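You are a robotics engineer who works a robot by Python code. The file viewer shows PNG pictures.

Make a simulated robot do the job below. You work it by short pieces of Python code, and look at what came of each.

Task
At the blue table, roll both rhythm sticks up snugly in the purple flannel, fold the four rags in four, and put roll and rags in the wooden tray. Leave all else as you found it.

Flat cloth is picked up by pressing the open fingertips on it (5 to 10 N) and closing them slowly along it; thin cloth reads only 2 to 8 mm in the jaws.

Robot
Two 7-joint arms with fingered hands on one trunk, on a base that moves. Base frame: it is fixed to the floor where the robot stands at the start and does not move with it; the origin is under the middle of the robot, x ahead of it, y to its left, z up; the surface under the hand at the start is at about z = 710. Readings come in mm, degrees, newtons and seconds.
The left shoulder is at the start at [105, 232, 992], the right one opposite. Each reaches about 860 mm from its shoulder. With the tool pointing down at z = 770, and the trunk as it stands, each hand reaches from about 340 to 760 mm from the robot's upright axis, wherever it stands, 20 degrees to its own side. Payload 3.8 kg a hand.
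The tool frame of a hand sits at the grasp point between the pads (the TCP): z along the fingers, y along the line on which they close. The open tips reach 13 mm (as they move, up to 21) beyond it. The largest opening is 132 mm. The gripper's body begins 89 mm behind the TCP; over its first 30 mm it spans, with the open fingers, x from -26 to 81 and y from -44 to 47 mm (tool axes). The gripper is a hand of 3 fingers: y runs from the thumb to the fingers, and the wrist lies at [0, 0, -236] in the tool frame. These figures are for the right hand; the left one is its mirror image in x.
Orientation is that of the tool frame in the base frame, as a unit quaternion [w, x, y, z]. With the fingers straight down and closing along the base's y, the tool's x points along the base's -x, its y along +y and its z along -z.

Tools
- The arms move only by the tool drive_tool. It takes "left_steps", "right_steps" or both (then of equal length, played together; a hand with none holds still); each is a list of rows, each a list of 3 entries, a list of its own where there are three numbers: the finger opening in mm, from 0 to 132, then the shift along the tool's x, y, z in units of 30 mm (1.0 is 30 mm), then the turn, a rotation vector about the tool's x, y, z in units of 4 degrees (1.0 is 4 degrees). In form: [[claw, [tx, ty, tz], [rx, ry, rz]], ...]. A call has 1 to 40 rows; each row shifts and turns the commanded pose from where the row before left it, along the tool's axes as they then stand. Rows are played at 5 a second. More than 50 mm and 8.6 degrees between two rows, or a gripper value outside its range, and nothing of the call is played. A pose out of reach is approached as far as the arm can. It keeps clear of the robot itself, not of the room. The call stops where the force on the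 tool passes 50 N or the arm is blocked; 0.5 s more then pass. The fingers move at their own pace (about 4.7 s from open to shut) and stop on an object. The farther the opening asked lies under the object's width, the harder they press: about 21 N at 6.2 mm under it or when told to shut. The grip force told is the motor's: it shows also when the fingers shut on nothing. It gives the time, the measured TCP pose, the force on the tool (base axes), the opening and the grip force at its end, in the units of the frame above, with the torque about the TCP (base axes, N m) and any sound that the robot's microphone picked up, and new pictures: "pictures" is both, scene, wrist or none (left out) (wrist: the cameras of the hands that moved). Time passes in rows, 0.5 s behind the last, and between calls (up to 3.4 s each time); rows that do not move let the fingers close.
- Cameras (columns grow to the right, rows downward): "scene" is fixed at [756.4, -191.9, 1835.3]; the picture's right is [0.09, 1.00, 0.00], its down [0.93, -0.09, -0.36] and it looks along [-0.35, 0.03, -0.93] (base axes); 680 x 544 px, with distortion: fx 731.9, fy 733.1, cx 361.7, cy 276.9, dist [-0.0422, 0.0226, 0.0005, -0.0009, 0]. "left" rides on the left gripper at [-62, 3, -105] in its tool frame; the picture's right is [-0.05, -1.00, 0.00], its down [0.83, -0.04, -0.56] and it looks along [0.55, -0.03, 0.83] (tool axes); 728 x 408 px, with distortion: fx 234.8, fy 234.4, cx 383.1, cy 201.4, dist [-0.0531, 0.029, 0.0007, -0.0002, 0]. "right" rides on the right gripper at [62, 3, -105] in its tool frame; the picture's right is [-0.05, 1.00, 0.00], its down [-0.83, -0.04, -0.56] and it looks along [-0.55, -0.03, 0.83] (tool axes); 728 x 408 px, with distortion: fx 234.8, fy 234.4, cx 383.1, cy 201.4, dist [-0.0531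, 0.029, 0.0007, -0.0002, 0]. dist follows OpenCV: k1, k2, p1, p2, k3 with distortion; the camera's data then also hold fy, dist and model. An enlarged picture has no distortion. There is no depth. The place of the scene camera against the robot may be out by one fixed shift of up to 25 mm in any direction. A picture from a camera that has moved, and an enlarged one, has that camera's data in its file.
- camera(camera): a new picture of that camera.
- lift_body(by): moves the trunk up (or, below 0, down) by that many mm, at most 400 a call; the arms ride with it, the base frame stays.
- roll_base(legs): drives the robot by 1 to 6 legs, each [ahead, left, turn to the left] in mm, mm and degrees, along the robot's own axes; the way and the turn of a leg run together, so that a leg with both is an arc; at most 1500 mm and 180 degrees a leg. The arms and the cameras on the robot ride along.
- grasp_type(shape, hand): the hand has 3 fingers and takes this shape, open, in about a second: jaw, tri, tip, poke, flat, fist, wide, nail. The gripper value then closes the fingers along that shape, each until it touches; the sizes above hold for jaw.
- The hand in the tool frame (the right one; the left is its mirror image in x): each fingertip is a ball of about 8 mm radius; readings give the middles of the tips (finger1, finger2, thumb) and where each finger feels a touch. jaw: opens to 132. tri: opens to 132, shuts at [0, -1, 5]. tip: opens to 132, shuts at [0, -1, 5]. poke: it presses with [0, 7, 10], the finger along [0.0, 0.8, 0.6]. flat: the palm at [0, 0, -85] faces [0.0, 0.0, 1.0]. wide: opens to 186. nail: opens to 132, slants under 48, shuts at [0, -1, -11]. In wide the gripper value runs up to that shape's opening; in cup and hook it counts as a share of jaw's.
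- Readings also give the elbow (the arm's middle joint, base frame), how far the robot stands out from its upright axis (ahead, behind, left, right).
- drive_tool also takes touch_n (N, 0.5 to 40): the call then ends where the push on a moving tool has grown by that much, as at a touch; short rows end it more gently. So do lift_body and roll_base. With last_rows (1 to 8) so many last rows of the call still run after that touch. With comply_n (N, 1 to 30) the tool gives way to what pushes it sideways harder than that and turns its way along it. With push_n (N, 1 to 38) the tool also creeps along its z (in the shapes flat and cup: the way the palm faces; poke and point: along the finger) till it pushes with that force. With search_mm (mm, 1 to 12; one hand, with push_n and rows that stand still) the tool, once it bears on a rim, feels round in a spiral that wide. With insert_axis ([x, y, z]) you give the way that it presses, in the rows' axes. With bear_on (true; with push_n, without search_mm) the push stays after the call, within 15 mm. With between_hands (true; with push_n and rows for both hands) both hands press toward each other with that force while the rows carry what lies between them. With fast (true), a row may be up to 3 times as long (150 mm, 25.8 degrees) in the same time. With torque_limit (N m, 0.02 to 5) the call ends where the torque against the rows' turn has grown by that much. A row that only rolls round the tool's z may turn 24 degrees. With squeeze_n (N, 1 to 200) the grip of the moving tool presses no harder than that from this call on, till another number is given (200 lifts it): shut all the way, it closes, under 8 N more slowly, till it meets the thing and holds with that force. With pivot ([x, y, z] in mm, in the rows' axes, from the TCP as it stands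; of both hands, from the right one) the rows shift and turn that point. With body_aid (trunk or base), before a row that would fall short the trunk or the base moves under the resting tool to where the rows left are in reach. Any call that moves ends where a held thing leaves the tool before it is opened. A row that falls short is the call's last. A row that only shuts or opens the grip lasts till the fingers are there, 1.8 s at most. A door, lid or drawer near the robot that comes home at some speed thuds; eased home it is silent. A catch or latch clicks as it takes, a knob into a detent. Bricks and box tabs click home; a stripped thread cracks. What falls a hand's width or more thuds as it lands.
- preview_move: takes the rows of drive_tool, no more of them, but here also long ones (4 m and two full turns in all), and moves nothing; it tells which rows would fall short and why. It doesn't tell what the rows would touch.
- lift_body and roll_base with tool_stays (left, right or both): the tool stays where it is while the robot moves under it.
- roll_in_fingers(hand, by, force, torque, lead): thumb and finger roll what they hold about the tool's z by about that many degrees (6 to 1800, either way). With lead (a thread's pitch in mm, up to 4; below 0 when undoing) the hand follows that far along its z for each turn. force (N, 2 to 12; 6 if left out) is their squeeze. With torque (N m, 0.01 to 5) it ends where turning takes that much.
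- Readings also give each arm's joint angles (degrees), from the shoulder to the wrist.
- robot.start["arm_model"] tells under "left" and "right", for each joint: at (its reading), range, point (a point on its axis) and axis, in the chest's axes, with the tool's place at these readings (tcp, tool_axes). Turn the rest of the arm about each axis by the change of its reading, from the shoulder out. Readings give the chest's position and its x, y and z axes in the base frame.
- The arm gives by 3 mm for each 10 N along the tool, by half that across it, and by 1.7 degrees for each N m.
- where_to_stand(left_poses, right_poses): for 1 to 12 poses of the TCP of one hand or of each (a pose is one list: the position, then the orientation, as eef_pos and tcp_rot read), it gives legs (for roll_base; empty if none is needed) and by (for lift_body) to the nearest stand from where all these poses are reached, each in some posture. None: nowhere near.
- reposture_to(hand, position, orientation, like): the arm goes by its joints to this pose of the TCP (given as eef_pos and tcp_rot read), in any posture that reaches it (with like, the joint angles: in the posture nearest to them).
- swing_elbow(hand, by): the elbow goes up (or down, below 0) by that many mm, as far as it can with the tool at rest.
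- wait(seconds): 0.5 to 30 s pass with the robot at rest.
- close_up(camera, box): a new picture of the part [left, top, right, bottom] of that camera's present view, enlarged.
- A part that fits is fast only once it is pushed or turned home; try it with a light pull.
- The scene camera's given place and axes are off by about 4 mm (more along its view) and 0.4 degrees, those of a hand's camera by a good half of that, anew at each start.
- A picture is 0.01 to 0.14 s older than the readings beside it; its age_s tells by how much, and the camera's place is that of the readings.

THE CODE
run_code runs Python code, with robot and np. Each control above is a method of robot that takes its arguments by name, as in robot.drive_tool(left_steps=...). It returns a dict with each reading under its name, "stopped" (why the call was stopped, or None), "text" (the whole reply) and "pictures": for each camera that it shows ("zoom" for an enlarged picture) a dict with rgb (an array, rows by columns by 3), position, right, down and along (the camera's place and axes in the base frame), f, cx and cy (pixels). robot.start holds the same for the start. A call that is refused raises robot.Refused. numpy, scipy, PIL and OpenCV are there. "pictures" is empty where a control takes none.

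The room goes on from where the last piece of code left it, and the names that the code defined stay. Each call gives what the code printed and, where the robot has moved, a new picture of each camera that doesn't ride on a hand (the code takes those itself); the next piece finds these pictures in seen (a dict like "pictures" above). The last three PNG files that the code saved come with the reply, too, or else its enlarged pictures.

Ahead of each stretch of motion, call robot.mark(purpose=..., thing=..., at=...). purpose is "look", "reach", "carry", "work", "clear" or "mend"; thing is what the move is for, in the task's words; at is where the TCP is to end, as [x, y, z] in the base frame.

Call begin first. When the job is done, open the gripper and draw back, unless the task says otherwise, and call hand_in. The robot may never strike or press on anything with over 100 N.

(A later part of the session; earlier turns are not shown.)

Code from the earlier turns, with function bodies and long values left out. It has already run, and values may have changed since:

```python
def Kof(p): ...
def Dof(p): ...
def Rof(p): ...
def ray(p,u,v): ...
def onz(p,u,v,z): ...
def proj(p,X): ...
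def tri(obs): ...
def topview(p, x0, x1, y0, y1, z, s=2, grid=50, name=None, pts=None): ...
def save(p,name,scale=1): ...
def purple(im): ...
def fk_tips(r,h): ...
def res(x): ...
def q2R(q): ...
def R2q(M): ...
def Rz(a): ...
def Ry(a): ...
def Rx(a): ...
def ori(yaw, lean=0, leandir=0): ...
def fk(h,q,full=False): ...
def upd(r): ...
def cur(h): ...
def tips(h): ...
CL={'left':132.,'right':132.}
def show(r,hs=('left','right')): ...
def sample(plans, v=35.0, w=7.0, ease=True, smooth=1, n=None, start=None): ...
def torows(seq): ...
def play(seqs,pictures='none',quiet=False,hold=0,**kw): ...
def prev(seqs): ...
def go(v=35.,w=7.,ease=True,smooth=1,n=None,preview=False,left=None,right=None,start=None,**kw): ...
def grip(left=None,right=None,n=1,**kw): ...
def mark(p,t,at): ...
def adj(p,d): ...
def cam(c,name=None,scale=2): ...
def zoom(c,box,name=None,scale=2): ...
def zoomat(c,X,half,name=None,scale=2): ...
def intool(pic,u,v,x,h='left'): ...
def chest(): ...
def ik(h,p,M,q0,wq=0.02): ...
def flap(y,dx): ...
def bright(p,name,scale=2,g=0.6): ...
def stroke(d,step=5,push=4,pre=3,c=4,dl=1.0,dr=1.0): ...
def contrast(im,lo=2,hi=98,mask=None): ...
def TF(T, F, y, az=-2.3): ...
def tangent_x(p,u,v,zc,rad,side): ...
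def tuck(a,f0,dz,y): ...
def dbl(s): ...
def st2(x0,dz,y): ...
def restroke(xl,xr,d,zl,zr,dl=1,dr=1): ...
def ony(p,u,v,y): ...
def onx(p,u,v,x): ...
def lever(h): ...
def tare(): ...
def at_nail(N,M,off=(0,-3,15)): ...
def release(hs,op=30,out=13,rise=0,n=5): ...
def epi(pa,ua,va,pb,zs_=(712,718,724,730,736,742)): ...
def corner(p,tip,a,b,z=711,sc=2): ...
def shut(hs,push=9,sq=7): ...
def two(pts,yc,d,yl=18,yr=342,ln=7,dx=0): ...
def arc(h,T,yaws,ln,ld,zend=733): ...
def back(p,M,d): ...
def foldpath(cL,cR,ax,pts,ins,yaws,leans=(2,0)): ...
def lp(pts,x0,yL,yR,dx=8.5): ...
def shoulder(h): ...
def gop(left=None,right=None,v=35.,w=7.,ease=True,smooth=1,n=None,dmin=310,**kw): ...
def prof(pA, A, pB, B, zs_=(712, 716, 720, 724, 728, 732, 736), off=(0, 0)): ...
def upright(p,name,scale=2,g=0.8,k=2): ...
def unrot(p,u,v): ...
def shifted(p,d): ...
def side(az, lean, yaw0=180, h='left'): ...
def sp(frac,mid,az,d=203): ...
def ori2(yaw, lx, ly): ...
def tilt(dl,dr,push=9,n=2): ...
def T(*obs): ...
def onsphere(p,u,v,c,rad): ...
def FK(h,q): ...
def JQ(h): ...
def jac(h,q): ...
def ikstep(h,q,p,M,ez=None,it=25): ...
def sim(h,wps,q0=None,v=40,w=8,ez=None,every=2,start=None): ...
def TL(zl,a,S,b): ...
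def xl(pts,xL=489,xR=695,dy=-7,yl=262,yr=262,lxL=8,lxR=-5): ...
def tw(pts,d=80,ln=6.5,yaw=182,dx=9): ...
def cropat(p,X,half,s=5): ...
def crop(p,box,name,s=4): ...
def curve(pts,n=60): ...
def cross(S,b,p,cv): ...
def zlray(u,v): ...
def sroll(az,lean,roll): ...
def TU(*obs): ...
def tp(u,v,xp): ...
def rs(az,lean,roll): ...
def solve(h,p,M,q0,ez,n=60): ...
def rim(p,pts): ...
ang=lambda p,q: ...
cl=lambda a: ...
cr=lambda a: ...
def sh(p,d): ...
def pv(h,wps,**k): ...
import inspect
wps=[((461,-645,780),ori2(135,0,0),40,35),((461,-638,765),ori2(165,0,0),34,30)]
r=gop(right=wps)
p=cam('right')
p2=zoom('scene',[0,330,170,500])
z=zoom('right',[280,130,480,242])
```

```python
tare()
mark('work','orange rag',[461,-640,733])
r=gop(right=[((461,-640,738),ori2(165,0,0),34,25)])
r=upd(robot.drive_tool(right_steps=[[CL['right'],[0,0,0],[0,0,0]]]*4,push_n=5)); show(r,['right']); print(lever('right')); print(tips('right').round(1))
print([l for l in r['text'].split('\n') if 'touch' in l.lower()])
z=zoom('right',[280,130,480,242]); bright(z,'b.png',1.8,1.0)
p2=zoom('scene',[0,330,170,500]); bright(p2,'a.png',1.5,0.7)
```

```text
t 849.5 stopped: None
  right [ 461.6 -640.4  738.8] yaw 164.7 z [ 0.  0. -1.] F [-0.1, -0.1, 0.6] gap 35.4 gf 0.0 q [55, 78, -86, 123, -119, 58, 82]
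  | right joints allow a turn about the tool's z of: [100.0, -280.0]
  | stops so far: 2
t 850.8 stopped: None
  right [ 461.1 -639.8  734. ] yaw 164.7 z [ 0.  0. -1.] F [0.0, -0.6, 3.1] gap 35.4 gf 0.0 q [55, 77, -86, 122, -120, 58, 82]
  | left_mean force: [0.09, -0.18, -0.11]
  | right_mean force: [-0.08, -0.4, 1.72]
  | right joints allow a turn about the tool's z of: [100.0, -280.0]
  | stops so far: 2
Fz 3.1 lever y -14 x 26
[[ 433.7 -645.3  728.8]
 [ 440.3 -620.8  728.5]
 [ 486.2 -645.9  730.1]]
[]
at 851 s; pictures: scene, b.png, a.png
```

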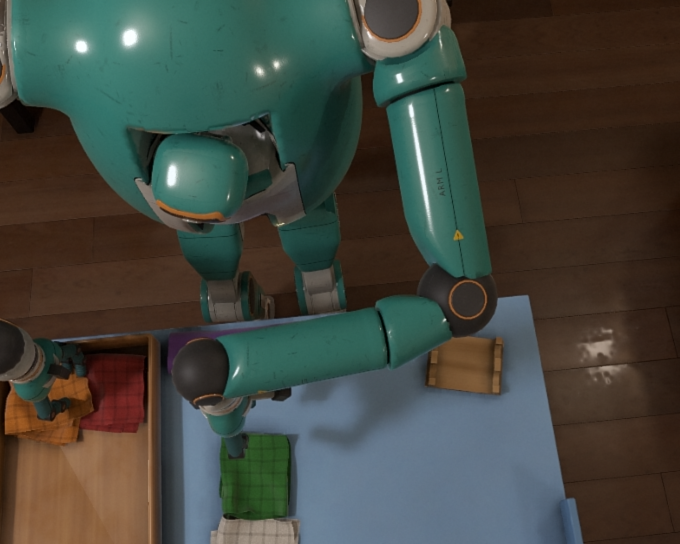

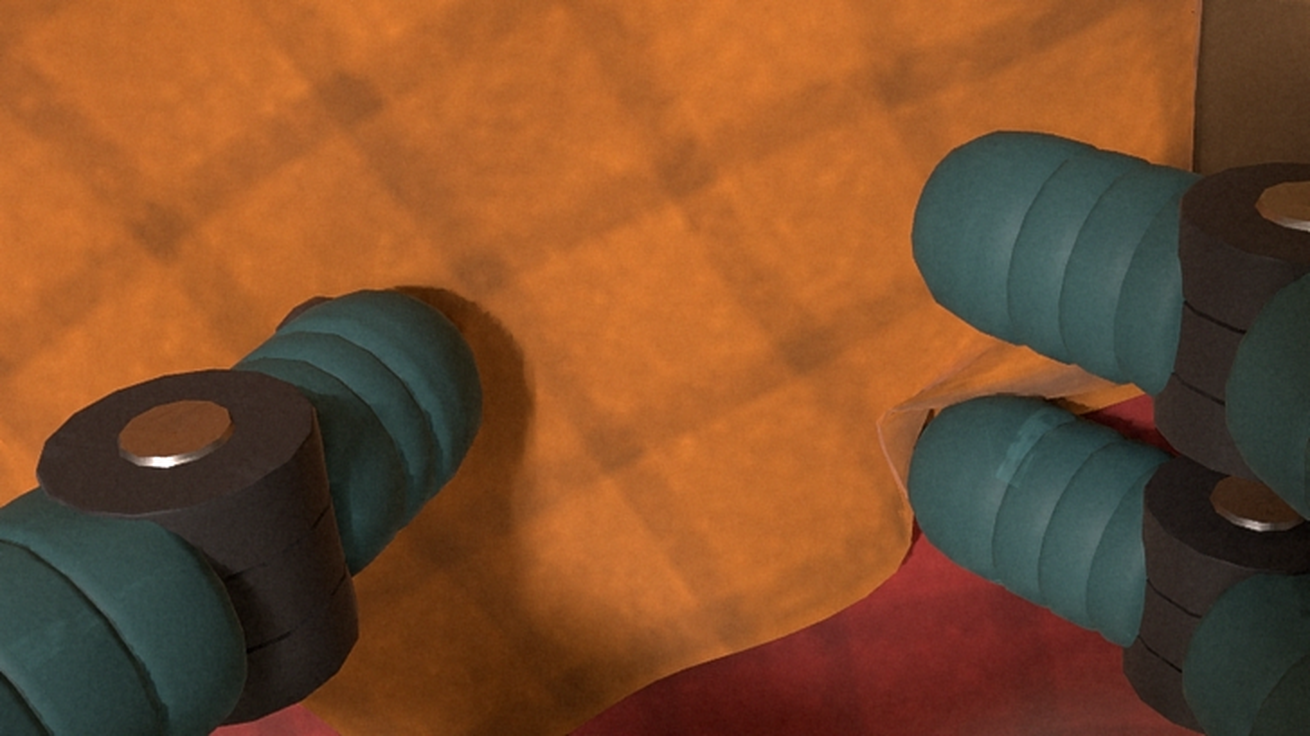

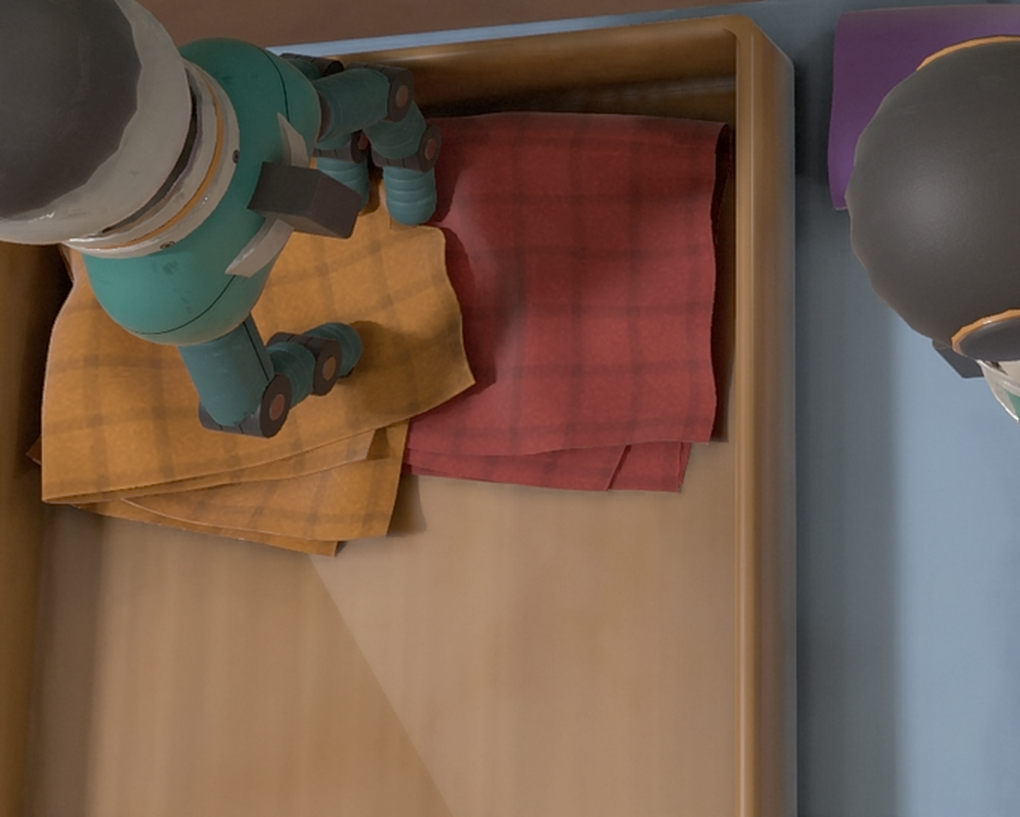

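```python
r=tilt(None,1.5,push=6,n=3)
print(tips('right').round(1))
print(r['text'][:1500])
z=zoom('right',[280,130,480,242]); bright(z,'b.png',1.8,1.0)
```

```text
t 851.7 stopped: None
  right [ 460.8 -639.5  733.7] yaw 164.7 z [ 0.02 -0.01 -1.  ] F [-0.8, -0.8, 5.3] gap 34.4 gf 0.1 q [54, 77, -86, 123, -122, 58, 83]
  | left_mean force: [0.1, -0.19, -0.1]
  | right_mean force: [-0.68, -0.73, 5.28]
  | right joints allow a turn about the tool's z of: [150.0, -290.0]
  | stops so far: 2
Fz 5.3 lever y 11 x 24
[[ 433.5 -645.   728. ]
 [ 440.1 -620.6  727.7]
 [ 485.9 -645.6  730.3]]
time: 851.7
left_eef_pos: [555.0, -350.0, 829.3]
left_tcp_rot: [0.018, -0.696, 0.718, -0.017]
left_force: [0.2, -0.1, -0.1]
left_mean force: [0.1, -0.19, -0.1]
left_ft_torque: [0.03, 0.06, 0.01]
left_finger_gap: 33.4
left_gripper_force: 0.0
left_shape: jaw
left_fingertips: [[-12.0, 24.8, 5.1], [11.2, 25.3, 4.7], [0.0, -26.2, 4.4]]
left_joint angles: [69.7, 22.9, -66.0, 97.8, 62.3, -94.9, -98.5]
left_elbow: [483.0, -58.0, 1051.0]
right_eef_pos: [460.8, -639.5, 733.7]
right_tcp_rot: [0.006, -0.607, 0.795, -0.008]
right_force: [-0.8, -0.8, 5.3]
right_mean force: [-0.68, -0.73, 5.28]
right_ft_torque: [0.04, 0.09, 0.01]
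right_finger_gap: 34.4
right_gripper_force: 0.1
right_shape: jaw
right_fingertips: [[12.5, 25.0, 5.2], [-12.8, 25.1, 5.5], [-0.7, -25.8, 3.9]]
right_joint angles: [54.5, 77.0, -86.3, 123.0, -121.9, 58.5, 83.4]
right_elbow: [339.0, -856.0, 1138.0]
right joints allow a turn about the tool's z of: [150.0, -290.0]
trunk travel left (down, up): [-479.0, 3.0]
robot x, y, heading: [164.5, -337.7, 0.1]
stands out: [460.0, 280.0, 330.0, 600.0]
chest position: [151.9, -331.7, 1180.7]
chest axes: [[0.9901, 0.0017, -0.14], [-0.0018, 1.0, -0.0002], [0.14, 0.0004, 0.9901]]
stops so far: 2
at 852 s; pictures: scene, b.png
```

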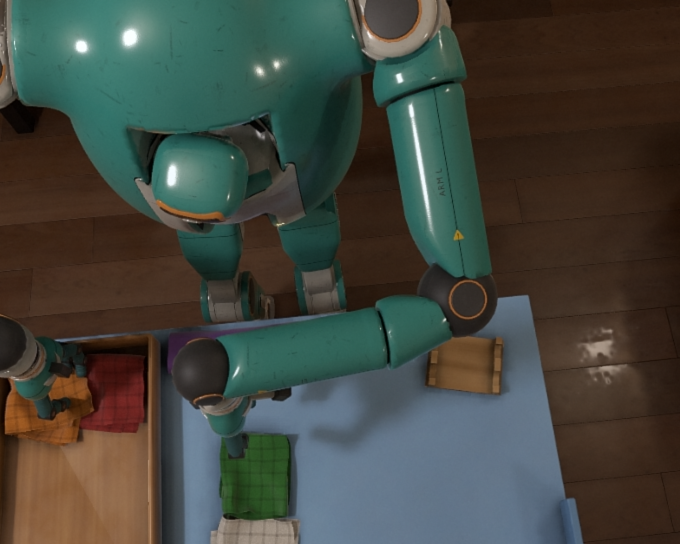

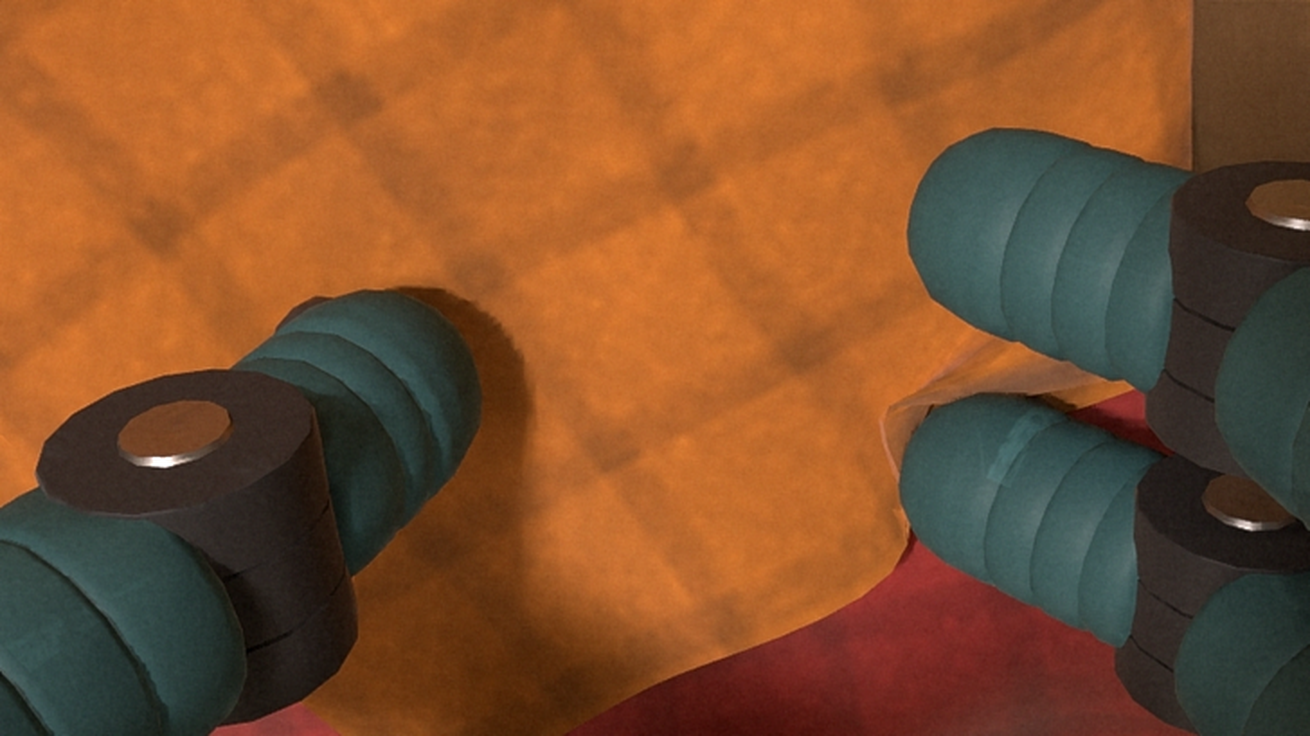

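```python
c=CL['right']
rows=[[c+5*(i+1),[0,-2.6/30,0],[0,0,0]] for i in range(4)]+[[c+20,[0,0,0],[0,0,0]]]
r=upd(robot.drive_tool(right_steps=rows,push_n=5.5)); CL['right']=c+20
show(r,['right']); print(lever('right')); print(tips('right').round(1))
p=cam('right'); bright(p,'b.png',2,1.0)
p2=zoom('scene',[0,330,170,500]); bright(p2,'a.png',1.5,0.7)
```

```text
t 853.2 stopped: None
  right [ 470.6 -642.   733.1] yaw 164.8 z [ 0.02 -0.01 -1.  ] F [-0.4, -0.4, 3.2] gap 53.8 gf 9.8 q [55, 77, -86, 121, -120, 58, 82]
  | right joints allow a turn about the tool's z of: [100.0, -280.0]
  | stops so far: 2
Fz 3.2 lever y -7 x 27
[[ 434.6 -644.6  727.5]
 [ 440.4 -621.3  726.7]
 [ 504.6 -651.1  729.6]]
at 854 s; pictures: scene, b.png, a.png
```

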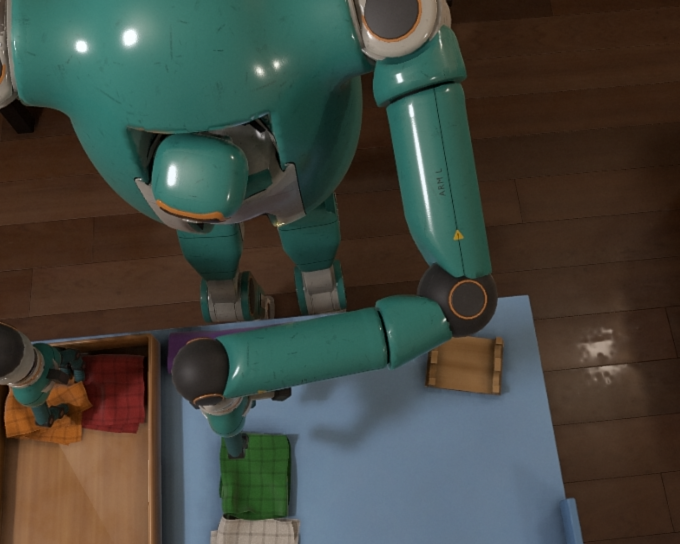

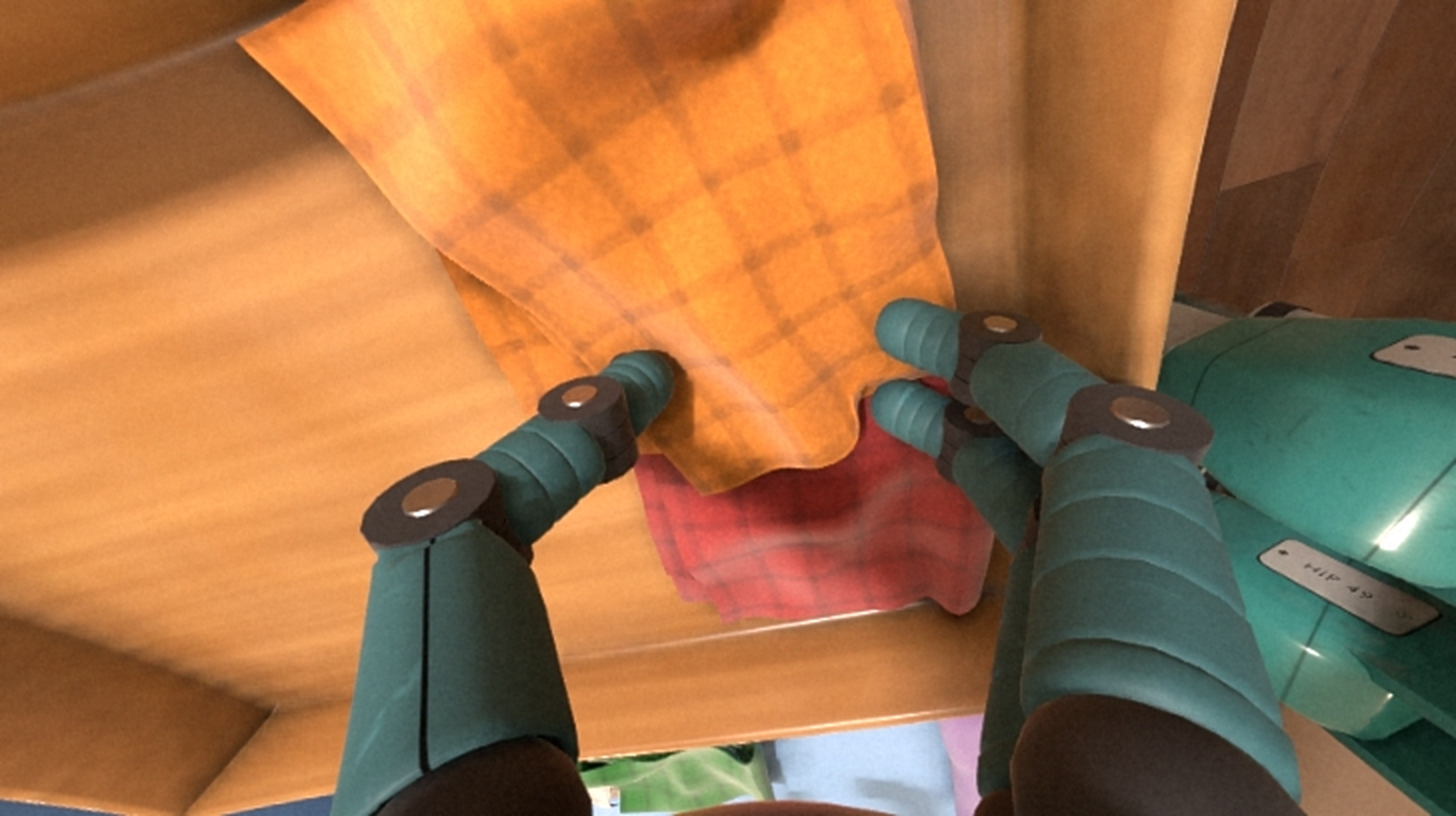

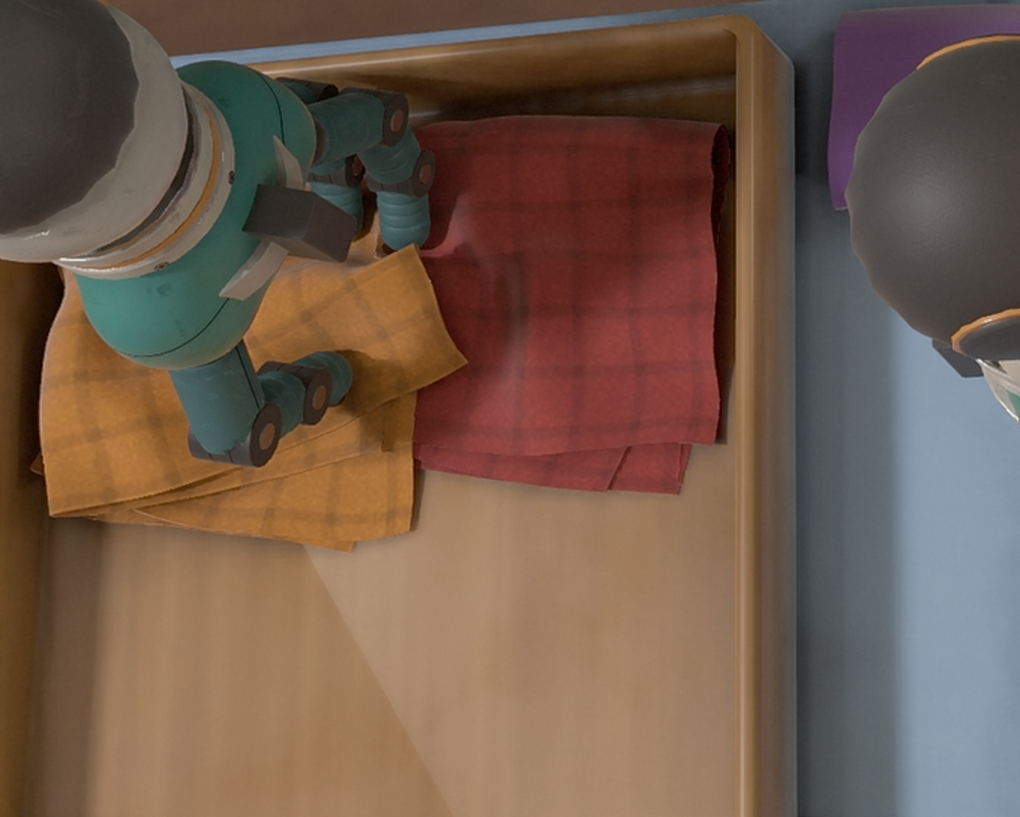

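```python
pl=zoom('left',[280,270,380,350]); bright(pl,'c.png',2,0.7)
z=zoom('right',[280,150,500,274]); bright(z,'b.png',2,1.0)
s2=sh(p2,(9,-10,0))
print(T((p,703,494),(s2,467/1.5*2,363/1.5*2)))
print(T((p,850,445),(s2,415/1.5*2,245/1.5*2)))
print(T((p,237,41),(s2,48/1.5*2,516/1.5*2)))
```

```text
(array([ 503.2, -599.9,  724.6]), [3.4, 3.4])
(array([ 457.9, -613.4,  730. ]), [3.4, 3.4])
(array([ 536.8, -732. ,  731.4]), [5.9, 5.9])
at 854 s; pictures: c.png, b.png
```

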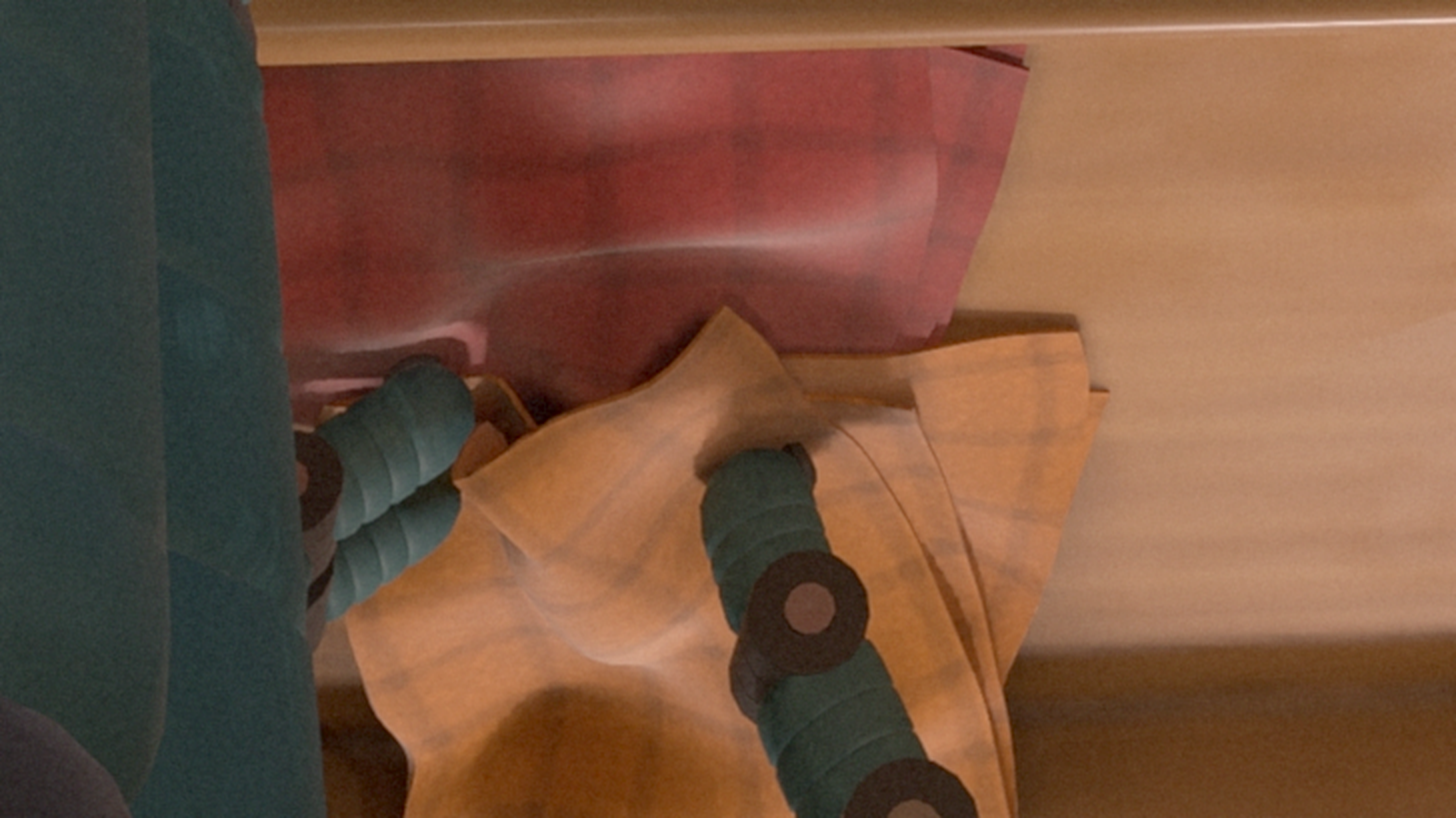

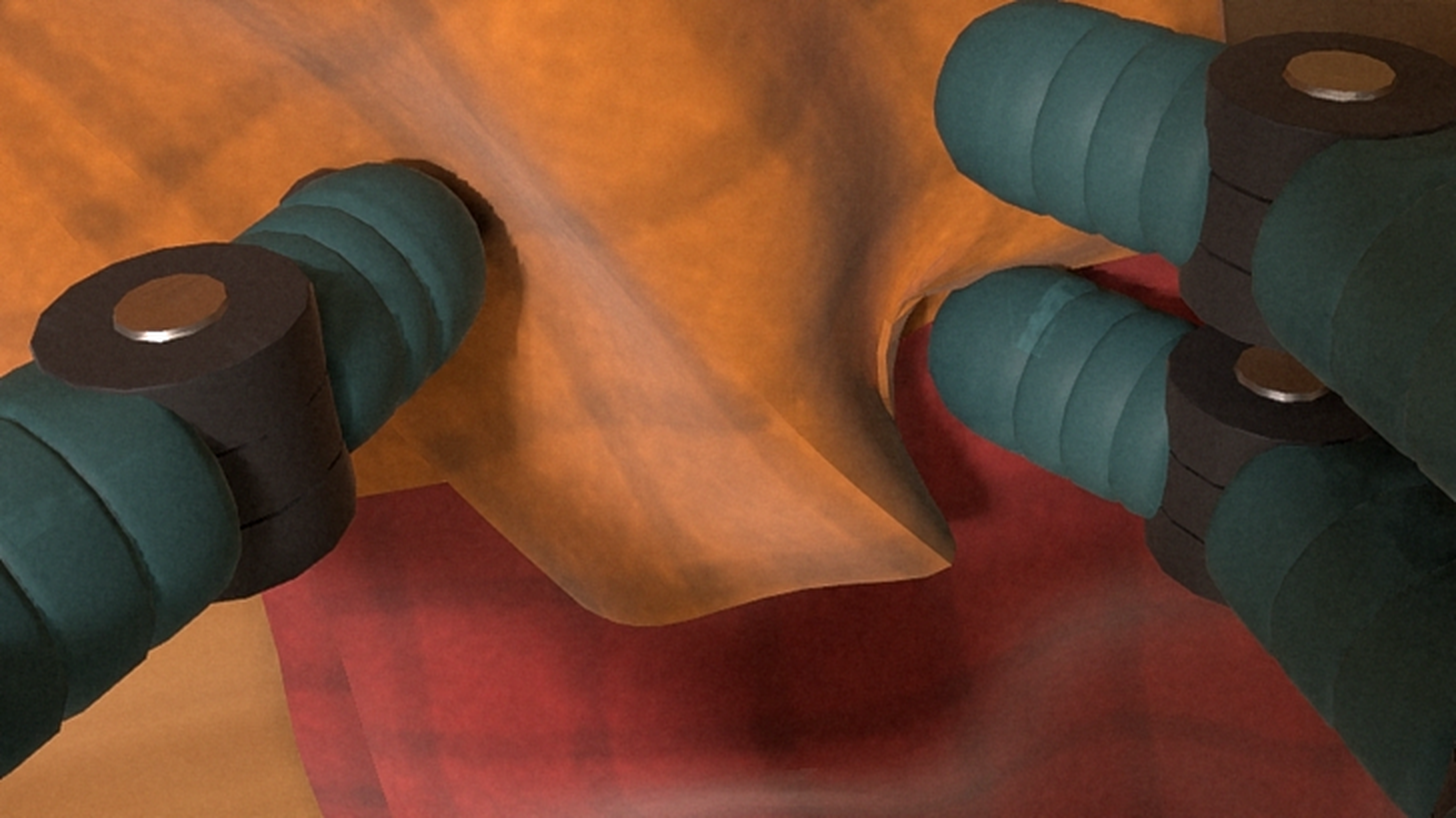

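```python
wps=[((471,-641,748),ori2(167,0,0),54,25),((467,-632,758),ori2(180,0,0),46,25),((462,-627,756),ori2(190,0,0),36,25)]
sim('right',wps,every=4)
mark('reach','orange rag',[462,-627,756])
r=gop(right=wps)
print(tips('right').round(1))
p=cam('right'); bright(p,'b.png',2,1.0)
p2=zoom('scene',[0,330,170,500]); bright(p2,'a.png',1.5,0.7)
pl=zoom('left',[280,270,380,350]); bright(pl,'c.png',2,0.7)
```

```text
0 [  55   77  -86  121 -120   58   82] elbow [ 342. -854. 1138.] margin 22 j 4
4 [  60   78  -88  125 -117   60   62] elbow [ 348. -853. 1153.] margin 18 j 4
5 [  60   78  -88  126 -118   60   59] elbow [ 349. -853. 1153.] margin 18 j 4
t 855.3 stopped: None
  right [ 462.2 -627.5  755.1] yaw -169.9 z [ 0.01 -0.01 -1.  ] F [-0.1, -0.5, 0.6] gap 36.2 gf 0.1 q [59, 78, -87, 126, -119, 61, 59]
  | right joints allow a turn about the tool's z of: [120.0, -260.0]
  | stops so far: 2
[[ 439.6 -643.7  749.9]
 [ 435.1 -619.8  749.1]
 [ 488.8 -623.5  750.8]]
at 855 s; pictures: scene, b.png, a.png, c.png
```

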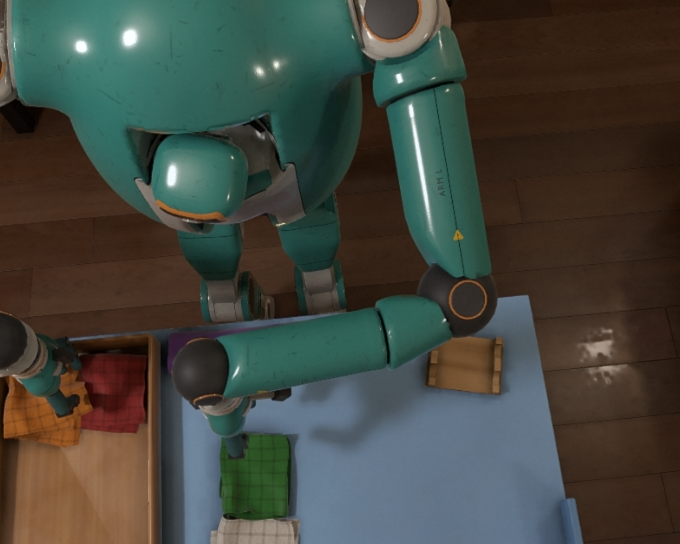

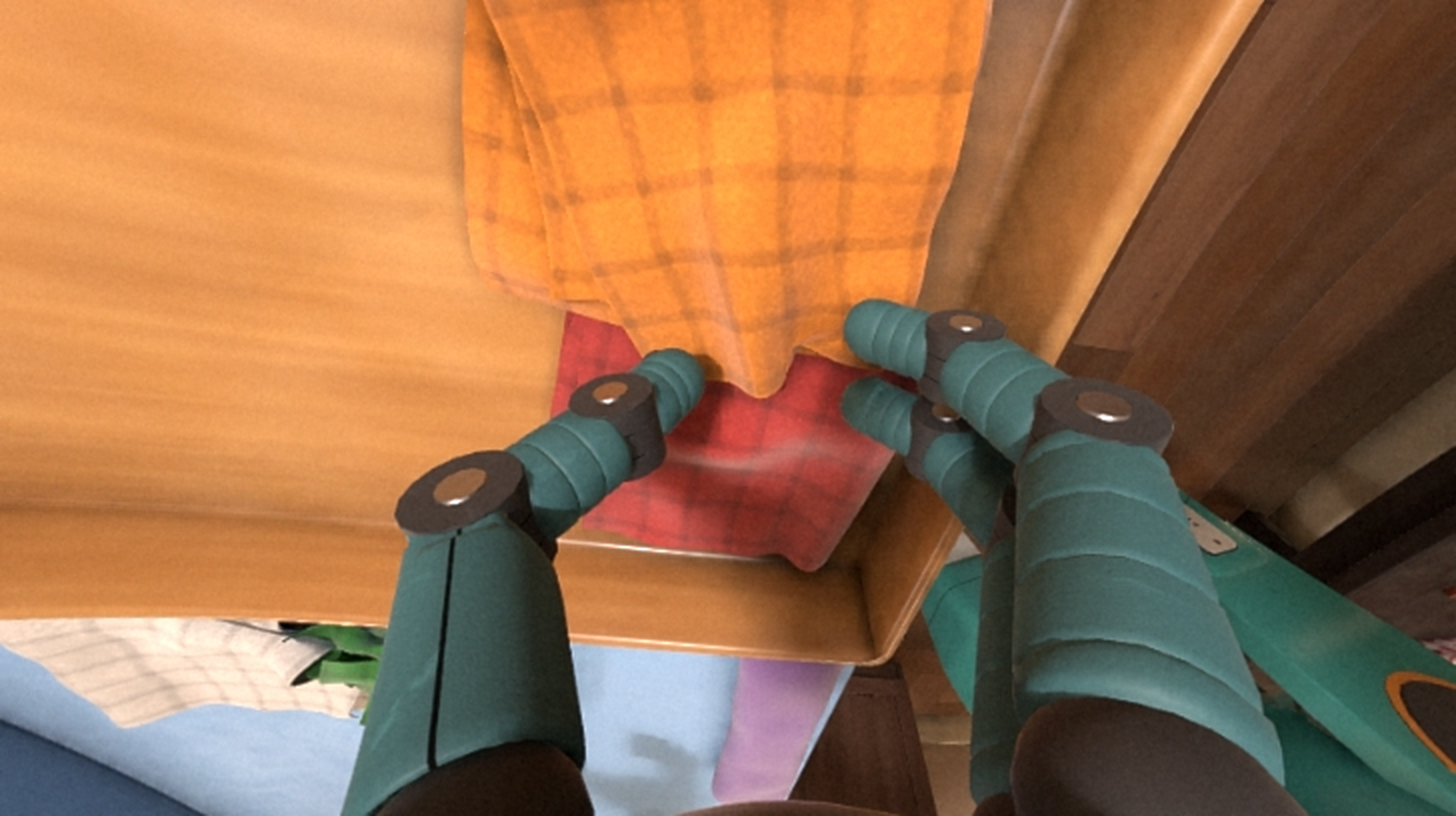

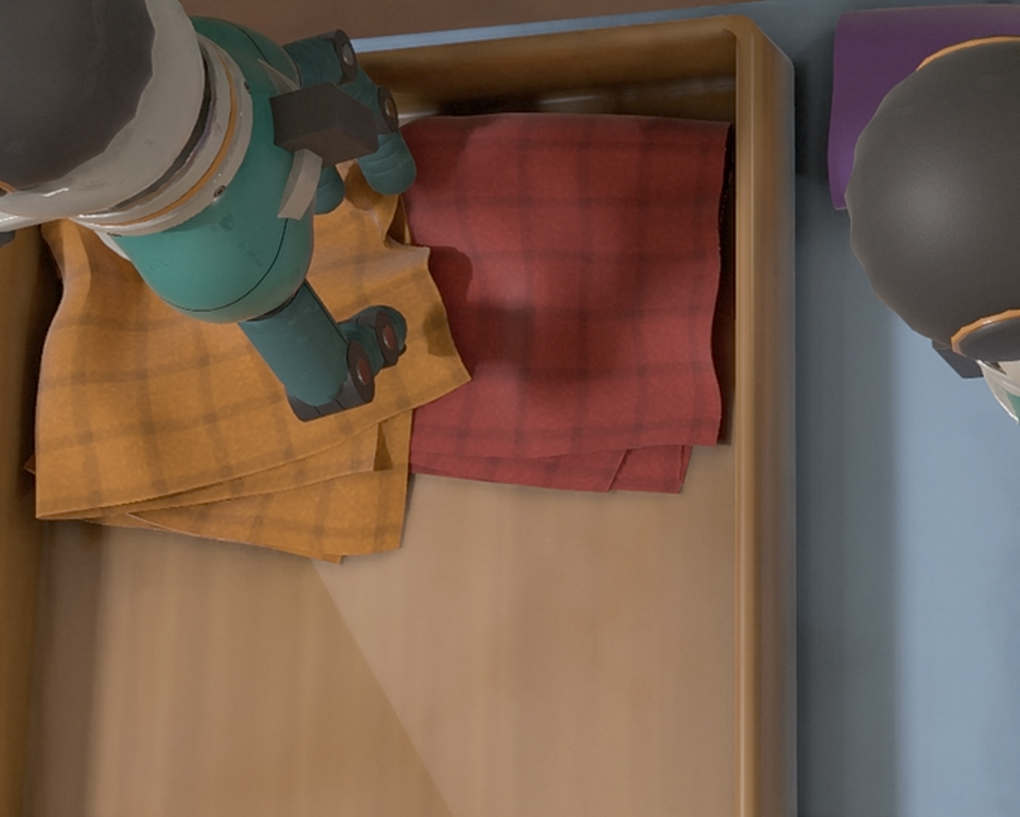

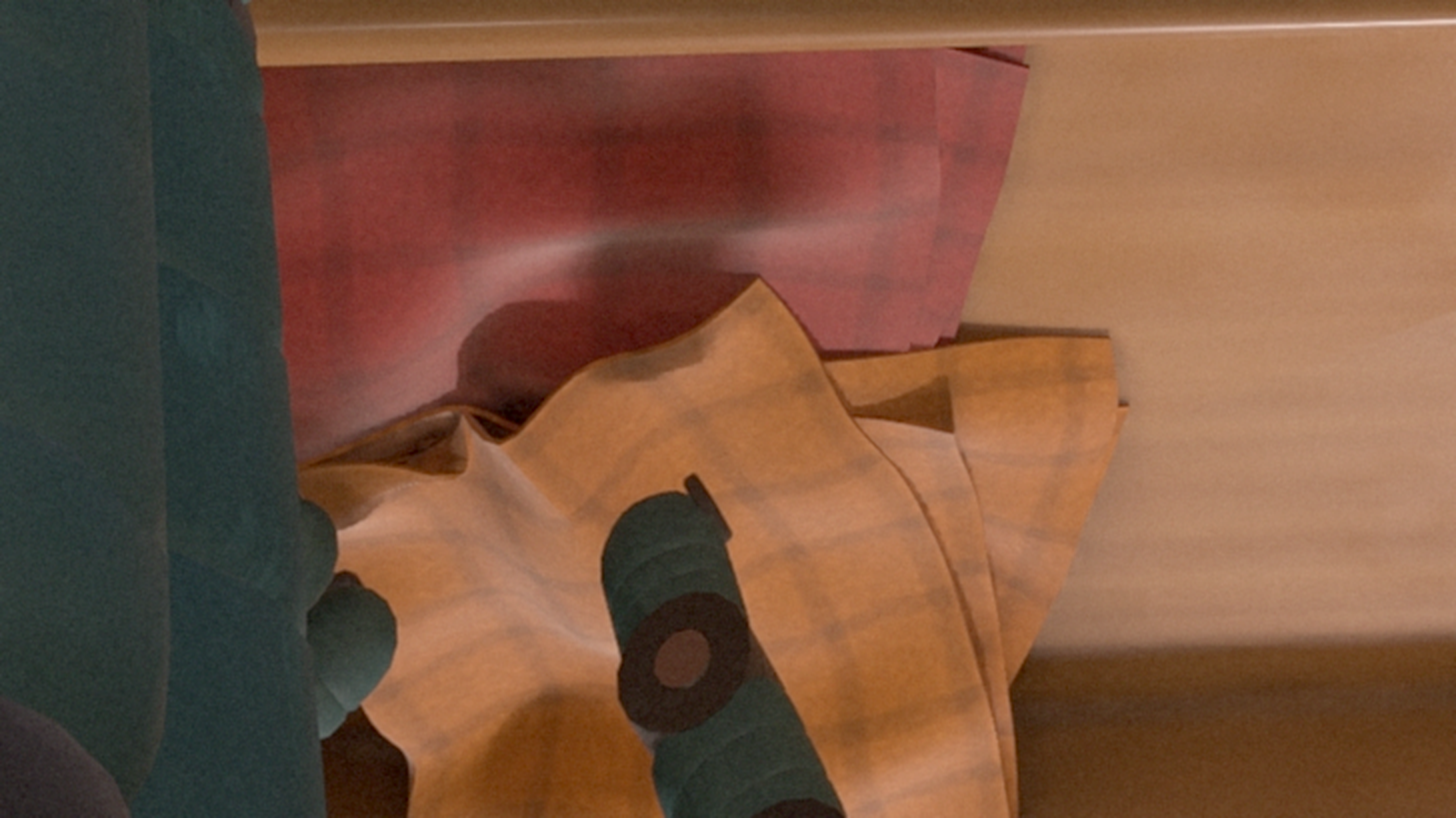

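```python
tare()
mark('work','orange rag',[462,-625,734])
r=gop(right=[((462,-625,738),ori2(190,0.5,0),36,25)])
r=upd(robot.drive_tool(right_steps=[[CL['right'],[0,0,0],[0,0,0]]]*5,push_n=5.5)); show(r,['right']); print(lever('right')); print(tips('right').round(1))
z=zoom('right',[280,150,500,274]); bright(z,'b.png',2,1.0)
pl=zoom('left',[280,270,380,350]); bright(pl,'c.png',2,0.7)
```

```text
t 855.8 stopped: None
  right [ 462.4 -624.8  737.8] yaw -169.9 z [ 0.01  0.   -1.  ] F [0.2, -0.5, 0.7] gap 37.4 gf 0.1 q [57, 76, -88, 123, -120, 59, 59]
  | right joints allow a turn about the tool's z of: [120.0, -260.0]
  | stops so far: 2
t 857.0 stopped: None
  right [ 462.2 -624.9  733.6] yaw -169.9 z [ 0.  0. -1.] F [-0.4, -0.4, 3.1] gap 37.6 gf 0.0 q [57, 75, -88, 123, -121, 59, 60]
  | left_mean force: [0.27, -0.22, -0.03]
  | right_mean force: [-0.28, -0.38, 1.46]
  | right joints allow a turn about the tool's z of: [120.0, -260.0]
  | stops so far: 2
Fz 3.1 lever y 21 x 26
[[ 439.6 -641.   728.3]
 [ 435.3 -617.   729.3]
 [ 488.8 -620.8  729.3]]
at 857 s; pictures: scene, b.png, c.png
```

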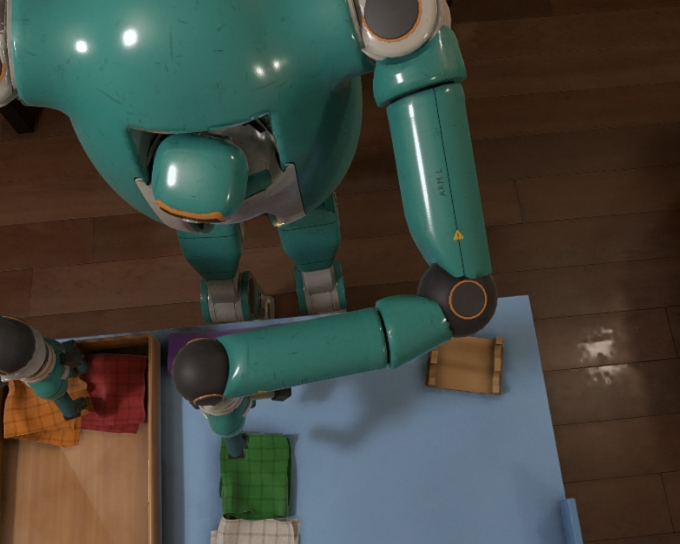

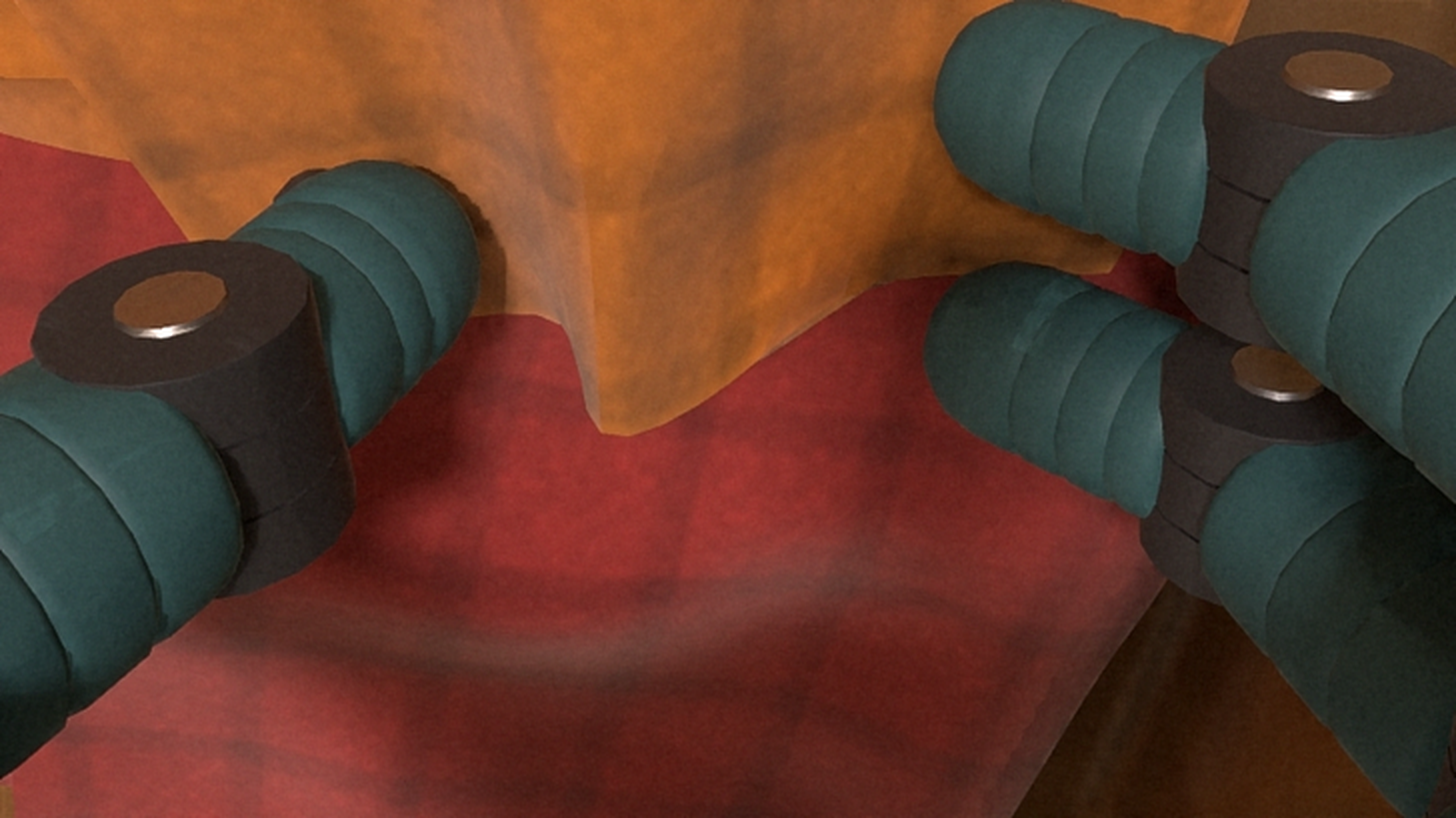

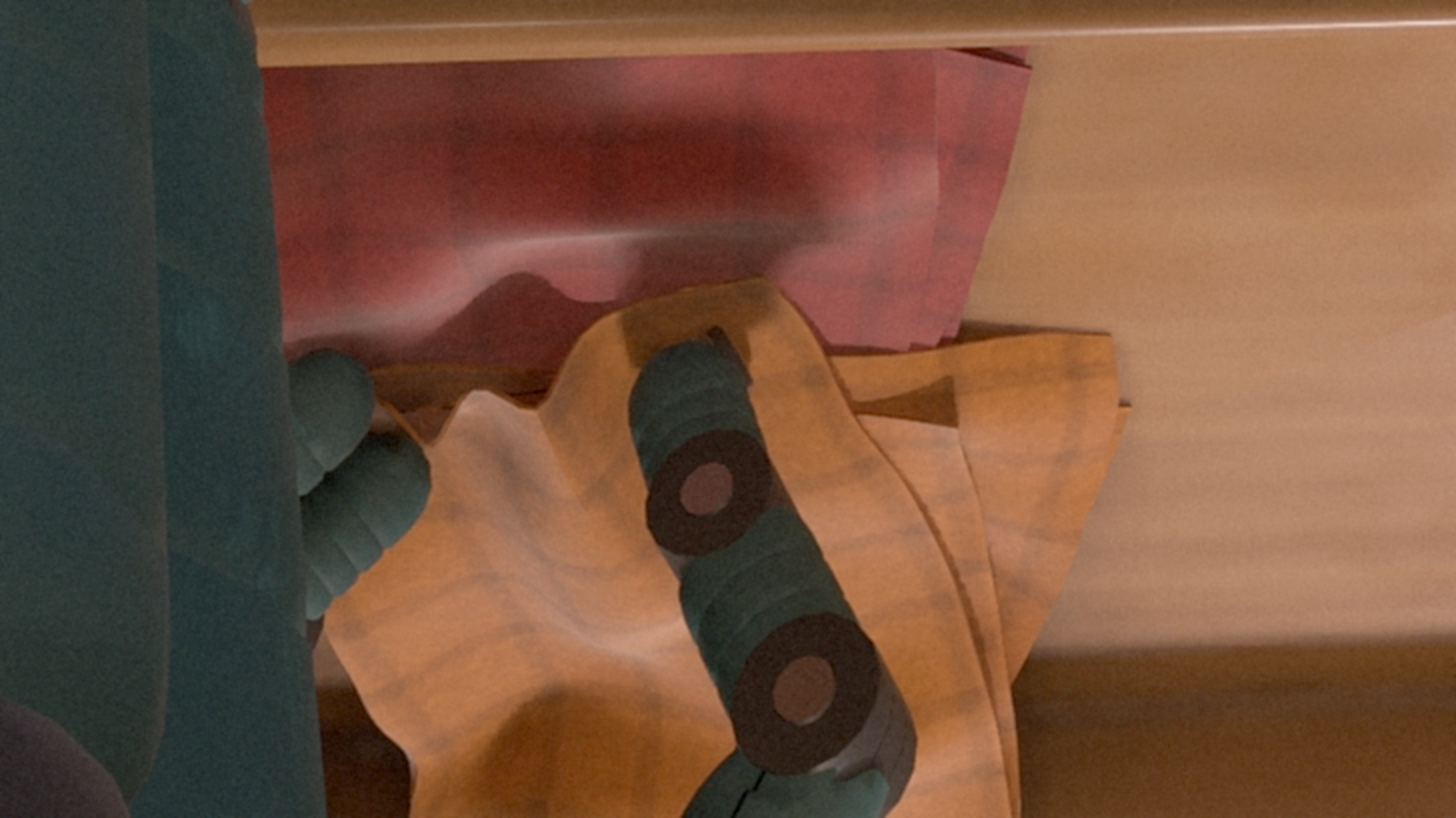

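```python
c=CL['right']
rows=[[c,[0,0,0],[-0.8/4,0,0]],[c,[0,0,0],[0,0,0]]]+[[c+5*(i+1),[0.9/30,-2.7/30,0],[0,0,1.7/4]] for i in range(5)]+[[c+25,[0,0,0],[0,0,0]]]
r=upd(robot.drive_tool(right_steps=rows,push_n=5.5)); CL['right']=c+25
show(r,['right']); print(lever('right')); print(tips('right').round(1))
z=zoom('right',[240,130,520,288]); bright(z,'b.png',2,1.0)
p2=zoom('scene',[0,330,170,500]); bright(p2,'a.png',1.5,0.7)
pl=zoom('left',[280,270,380,350]); bright(pl,'c.png',2,0.7)
```

```text
t 859.2 stopped: None
  right [ 476.3 -628.3  732.3] yaw -178.5 z [-0.01 -0.   -1.  ] F [-0.5, -0.7, 3.7] gap 55.9 gf 6.5 q [57, 74, -86, 119, -118, 60, 64]
  | right joints allow a turn about the tool's z of: [110.0, -260.0]
  | stops so far: 2
Fz 3.7 lever y 6 x 5
[[ 439.7 -641.2  728.7]
 [ 442.7 -617.6  728.1]
 [ 512.1 -627.5  729.2]]
at 860 s; pictures: scene, b.png, a.png, c.png
```

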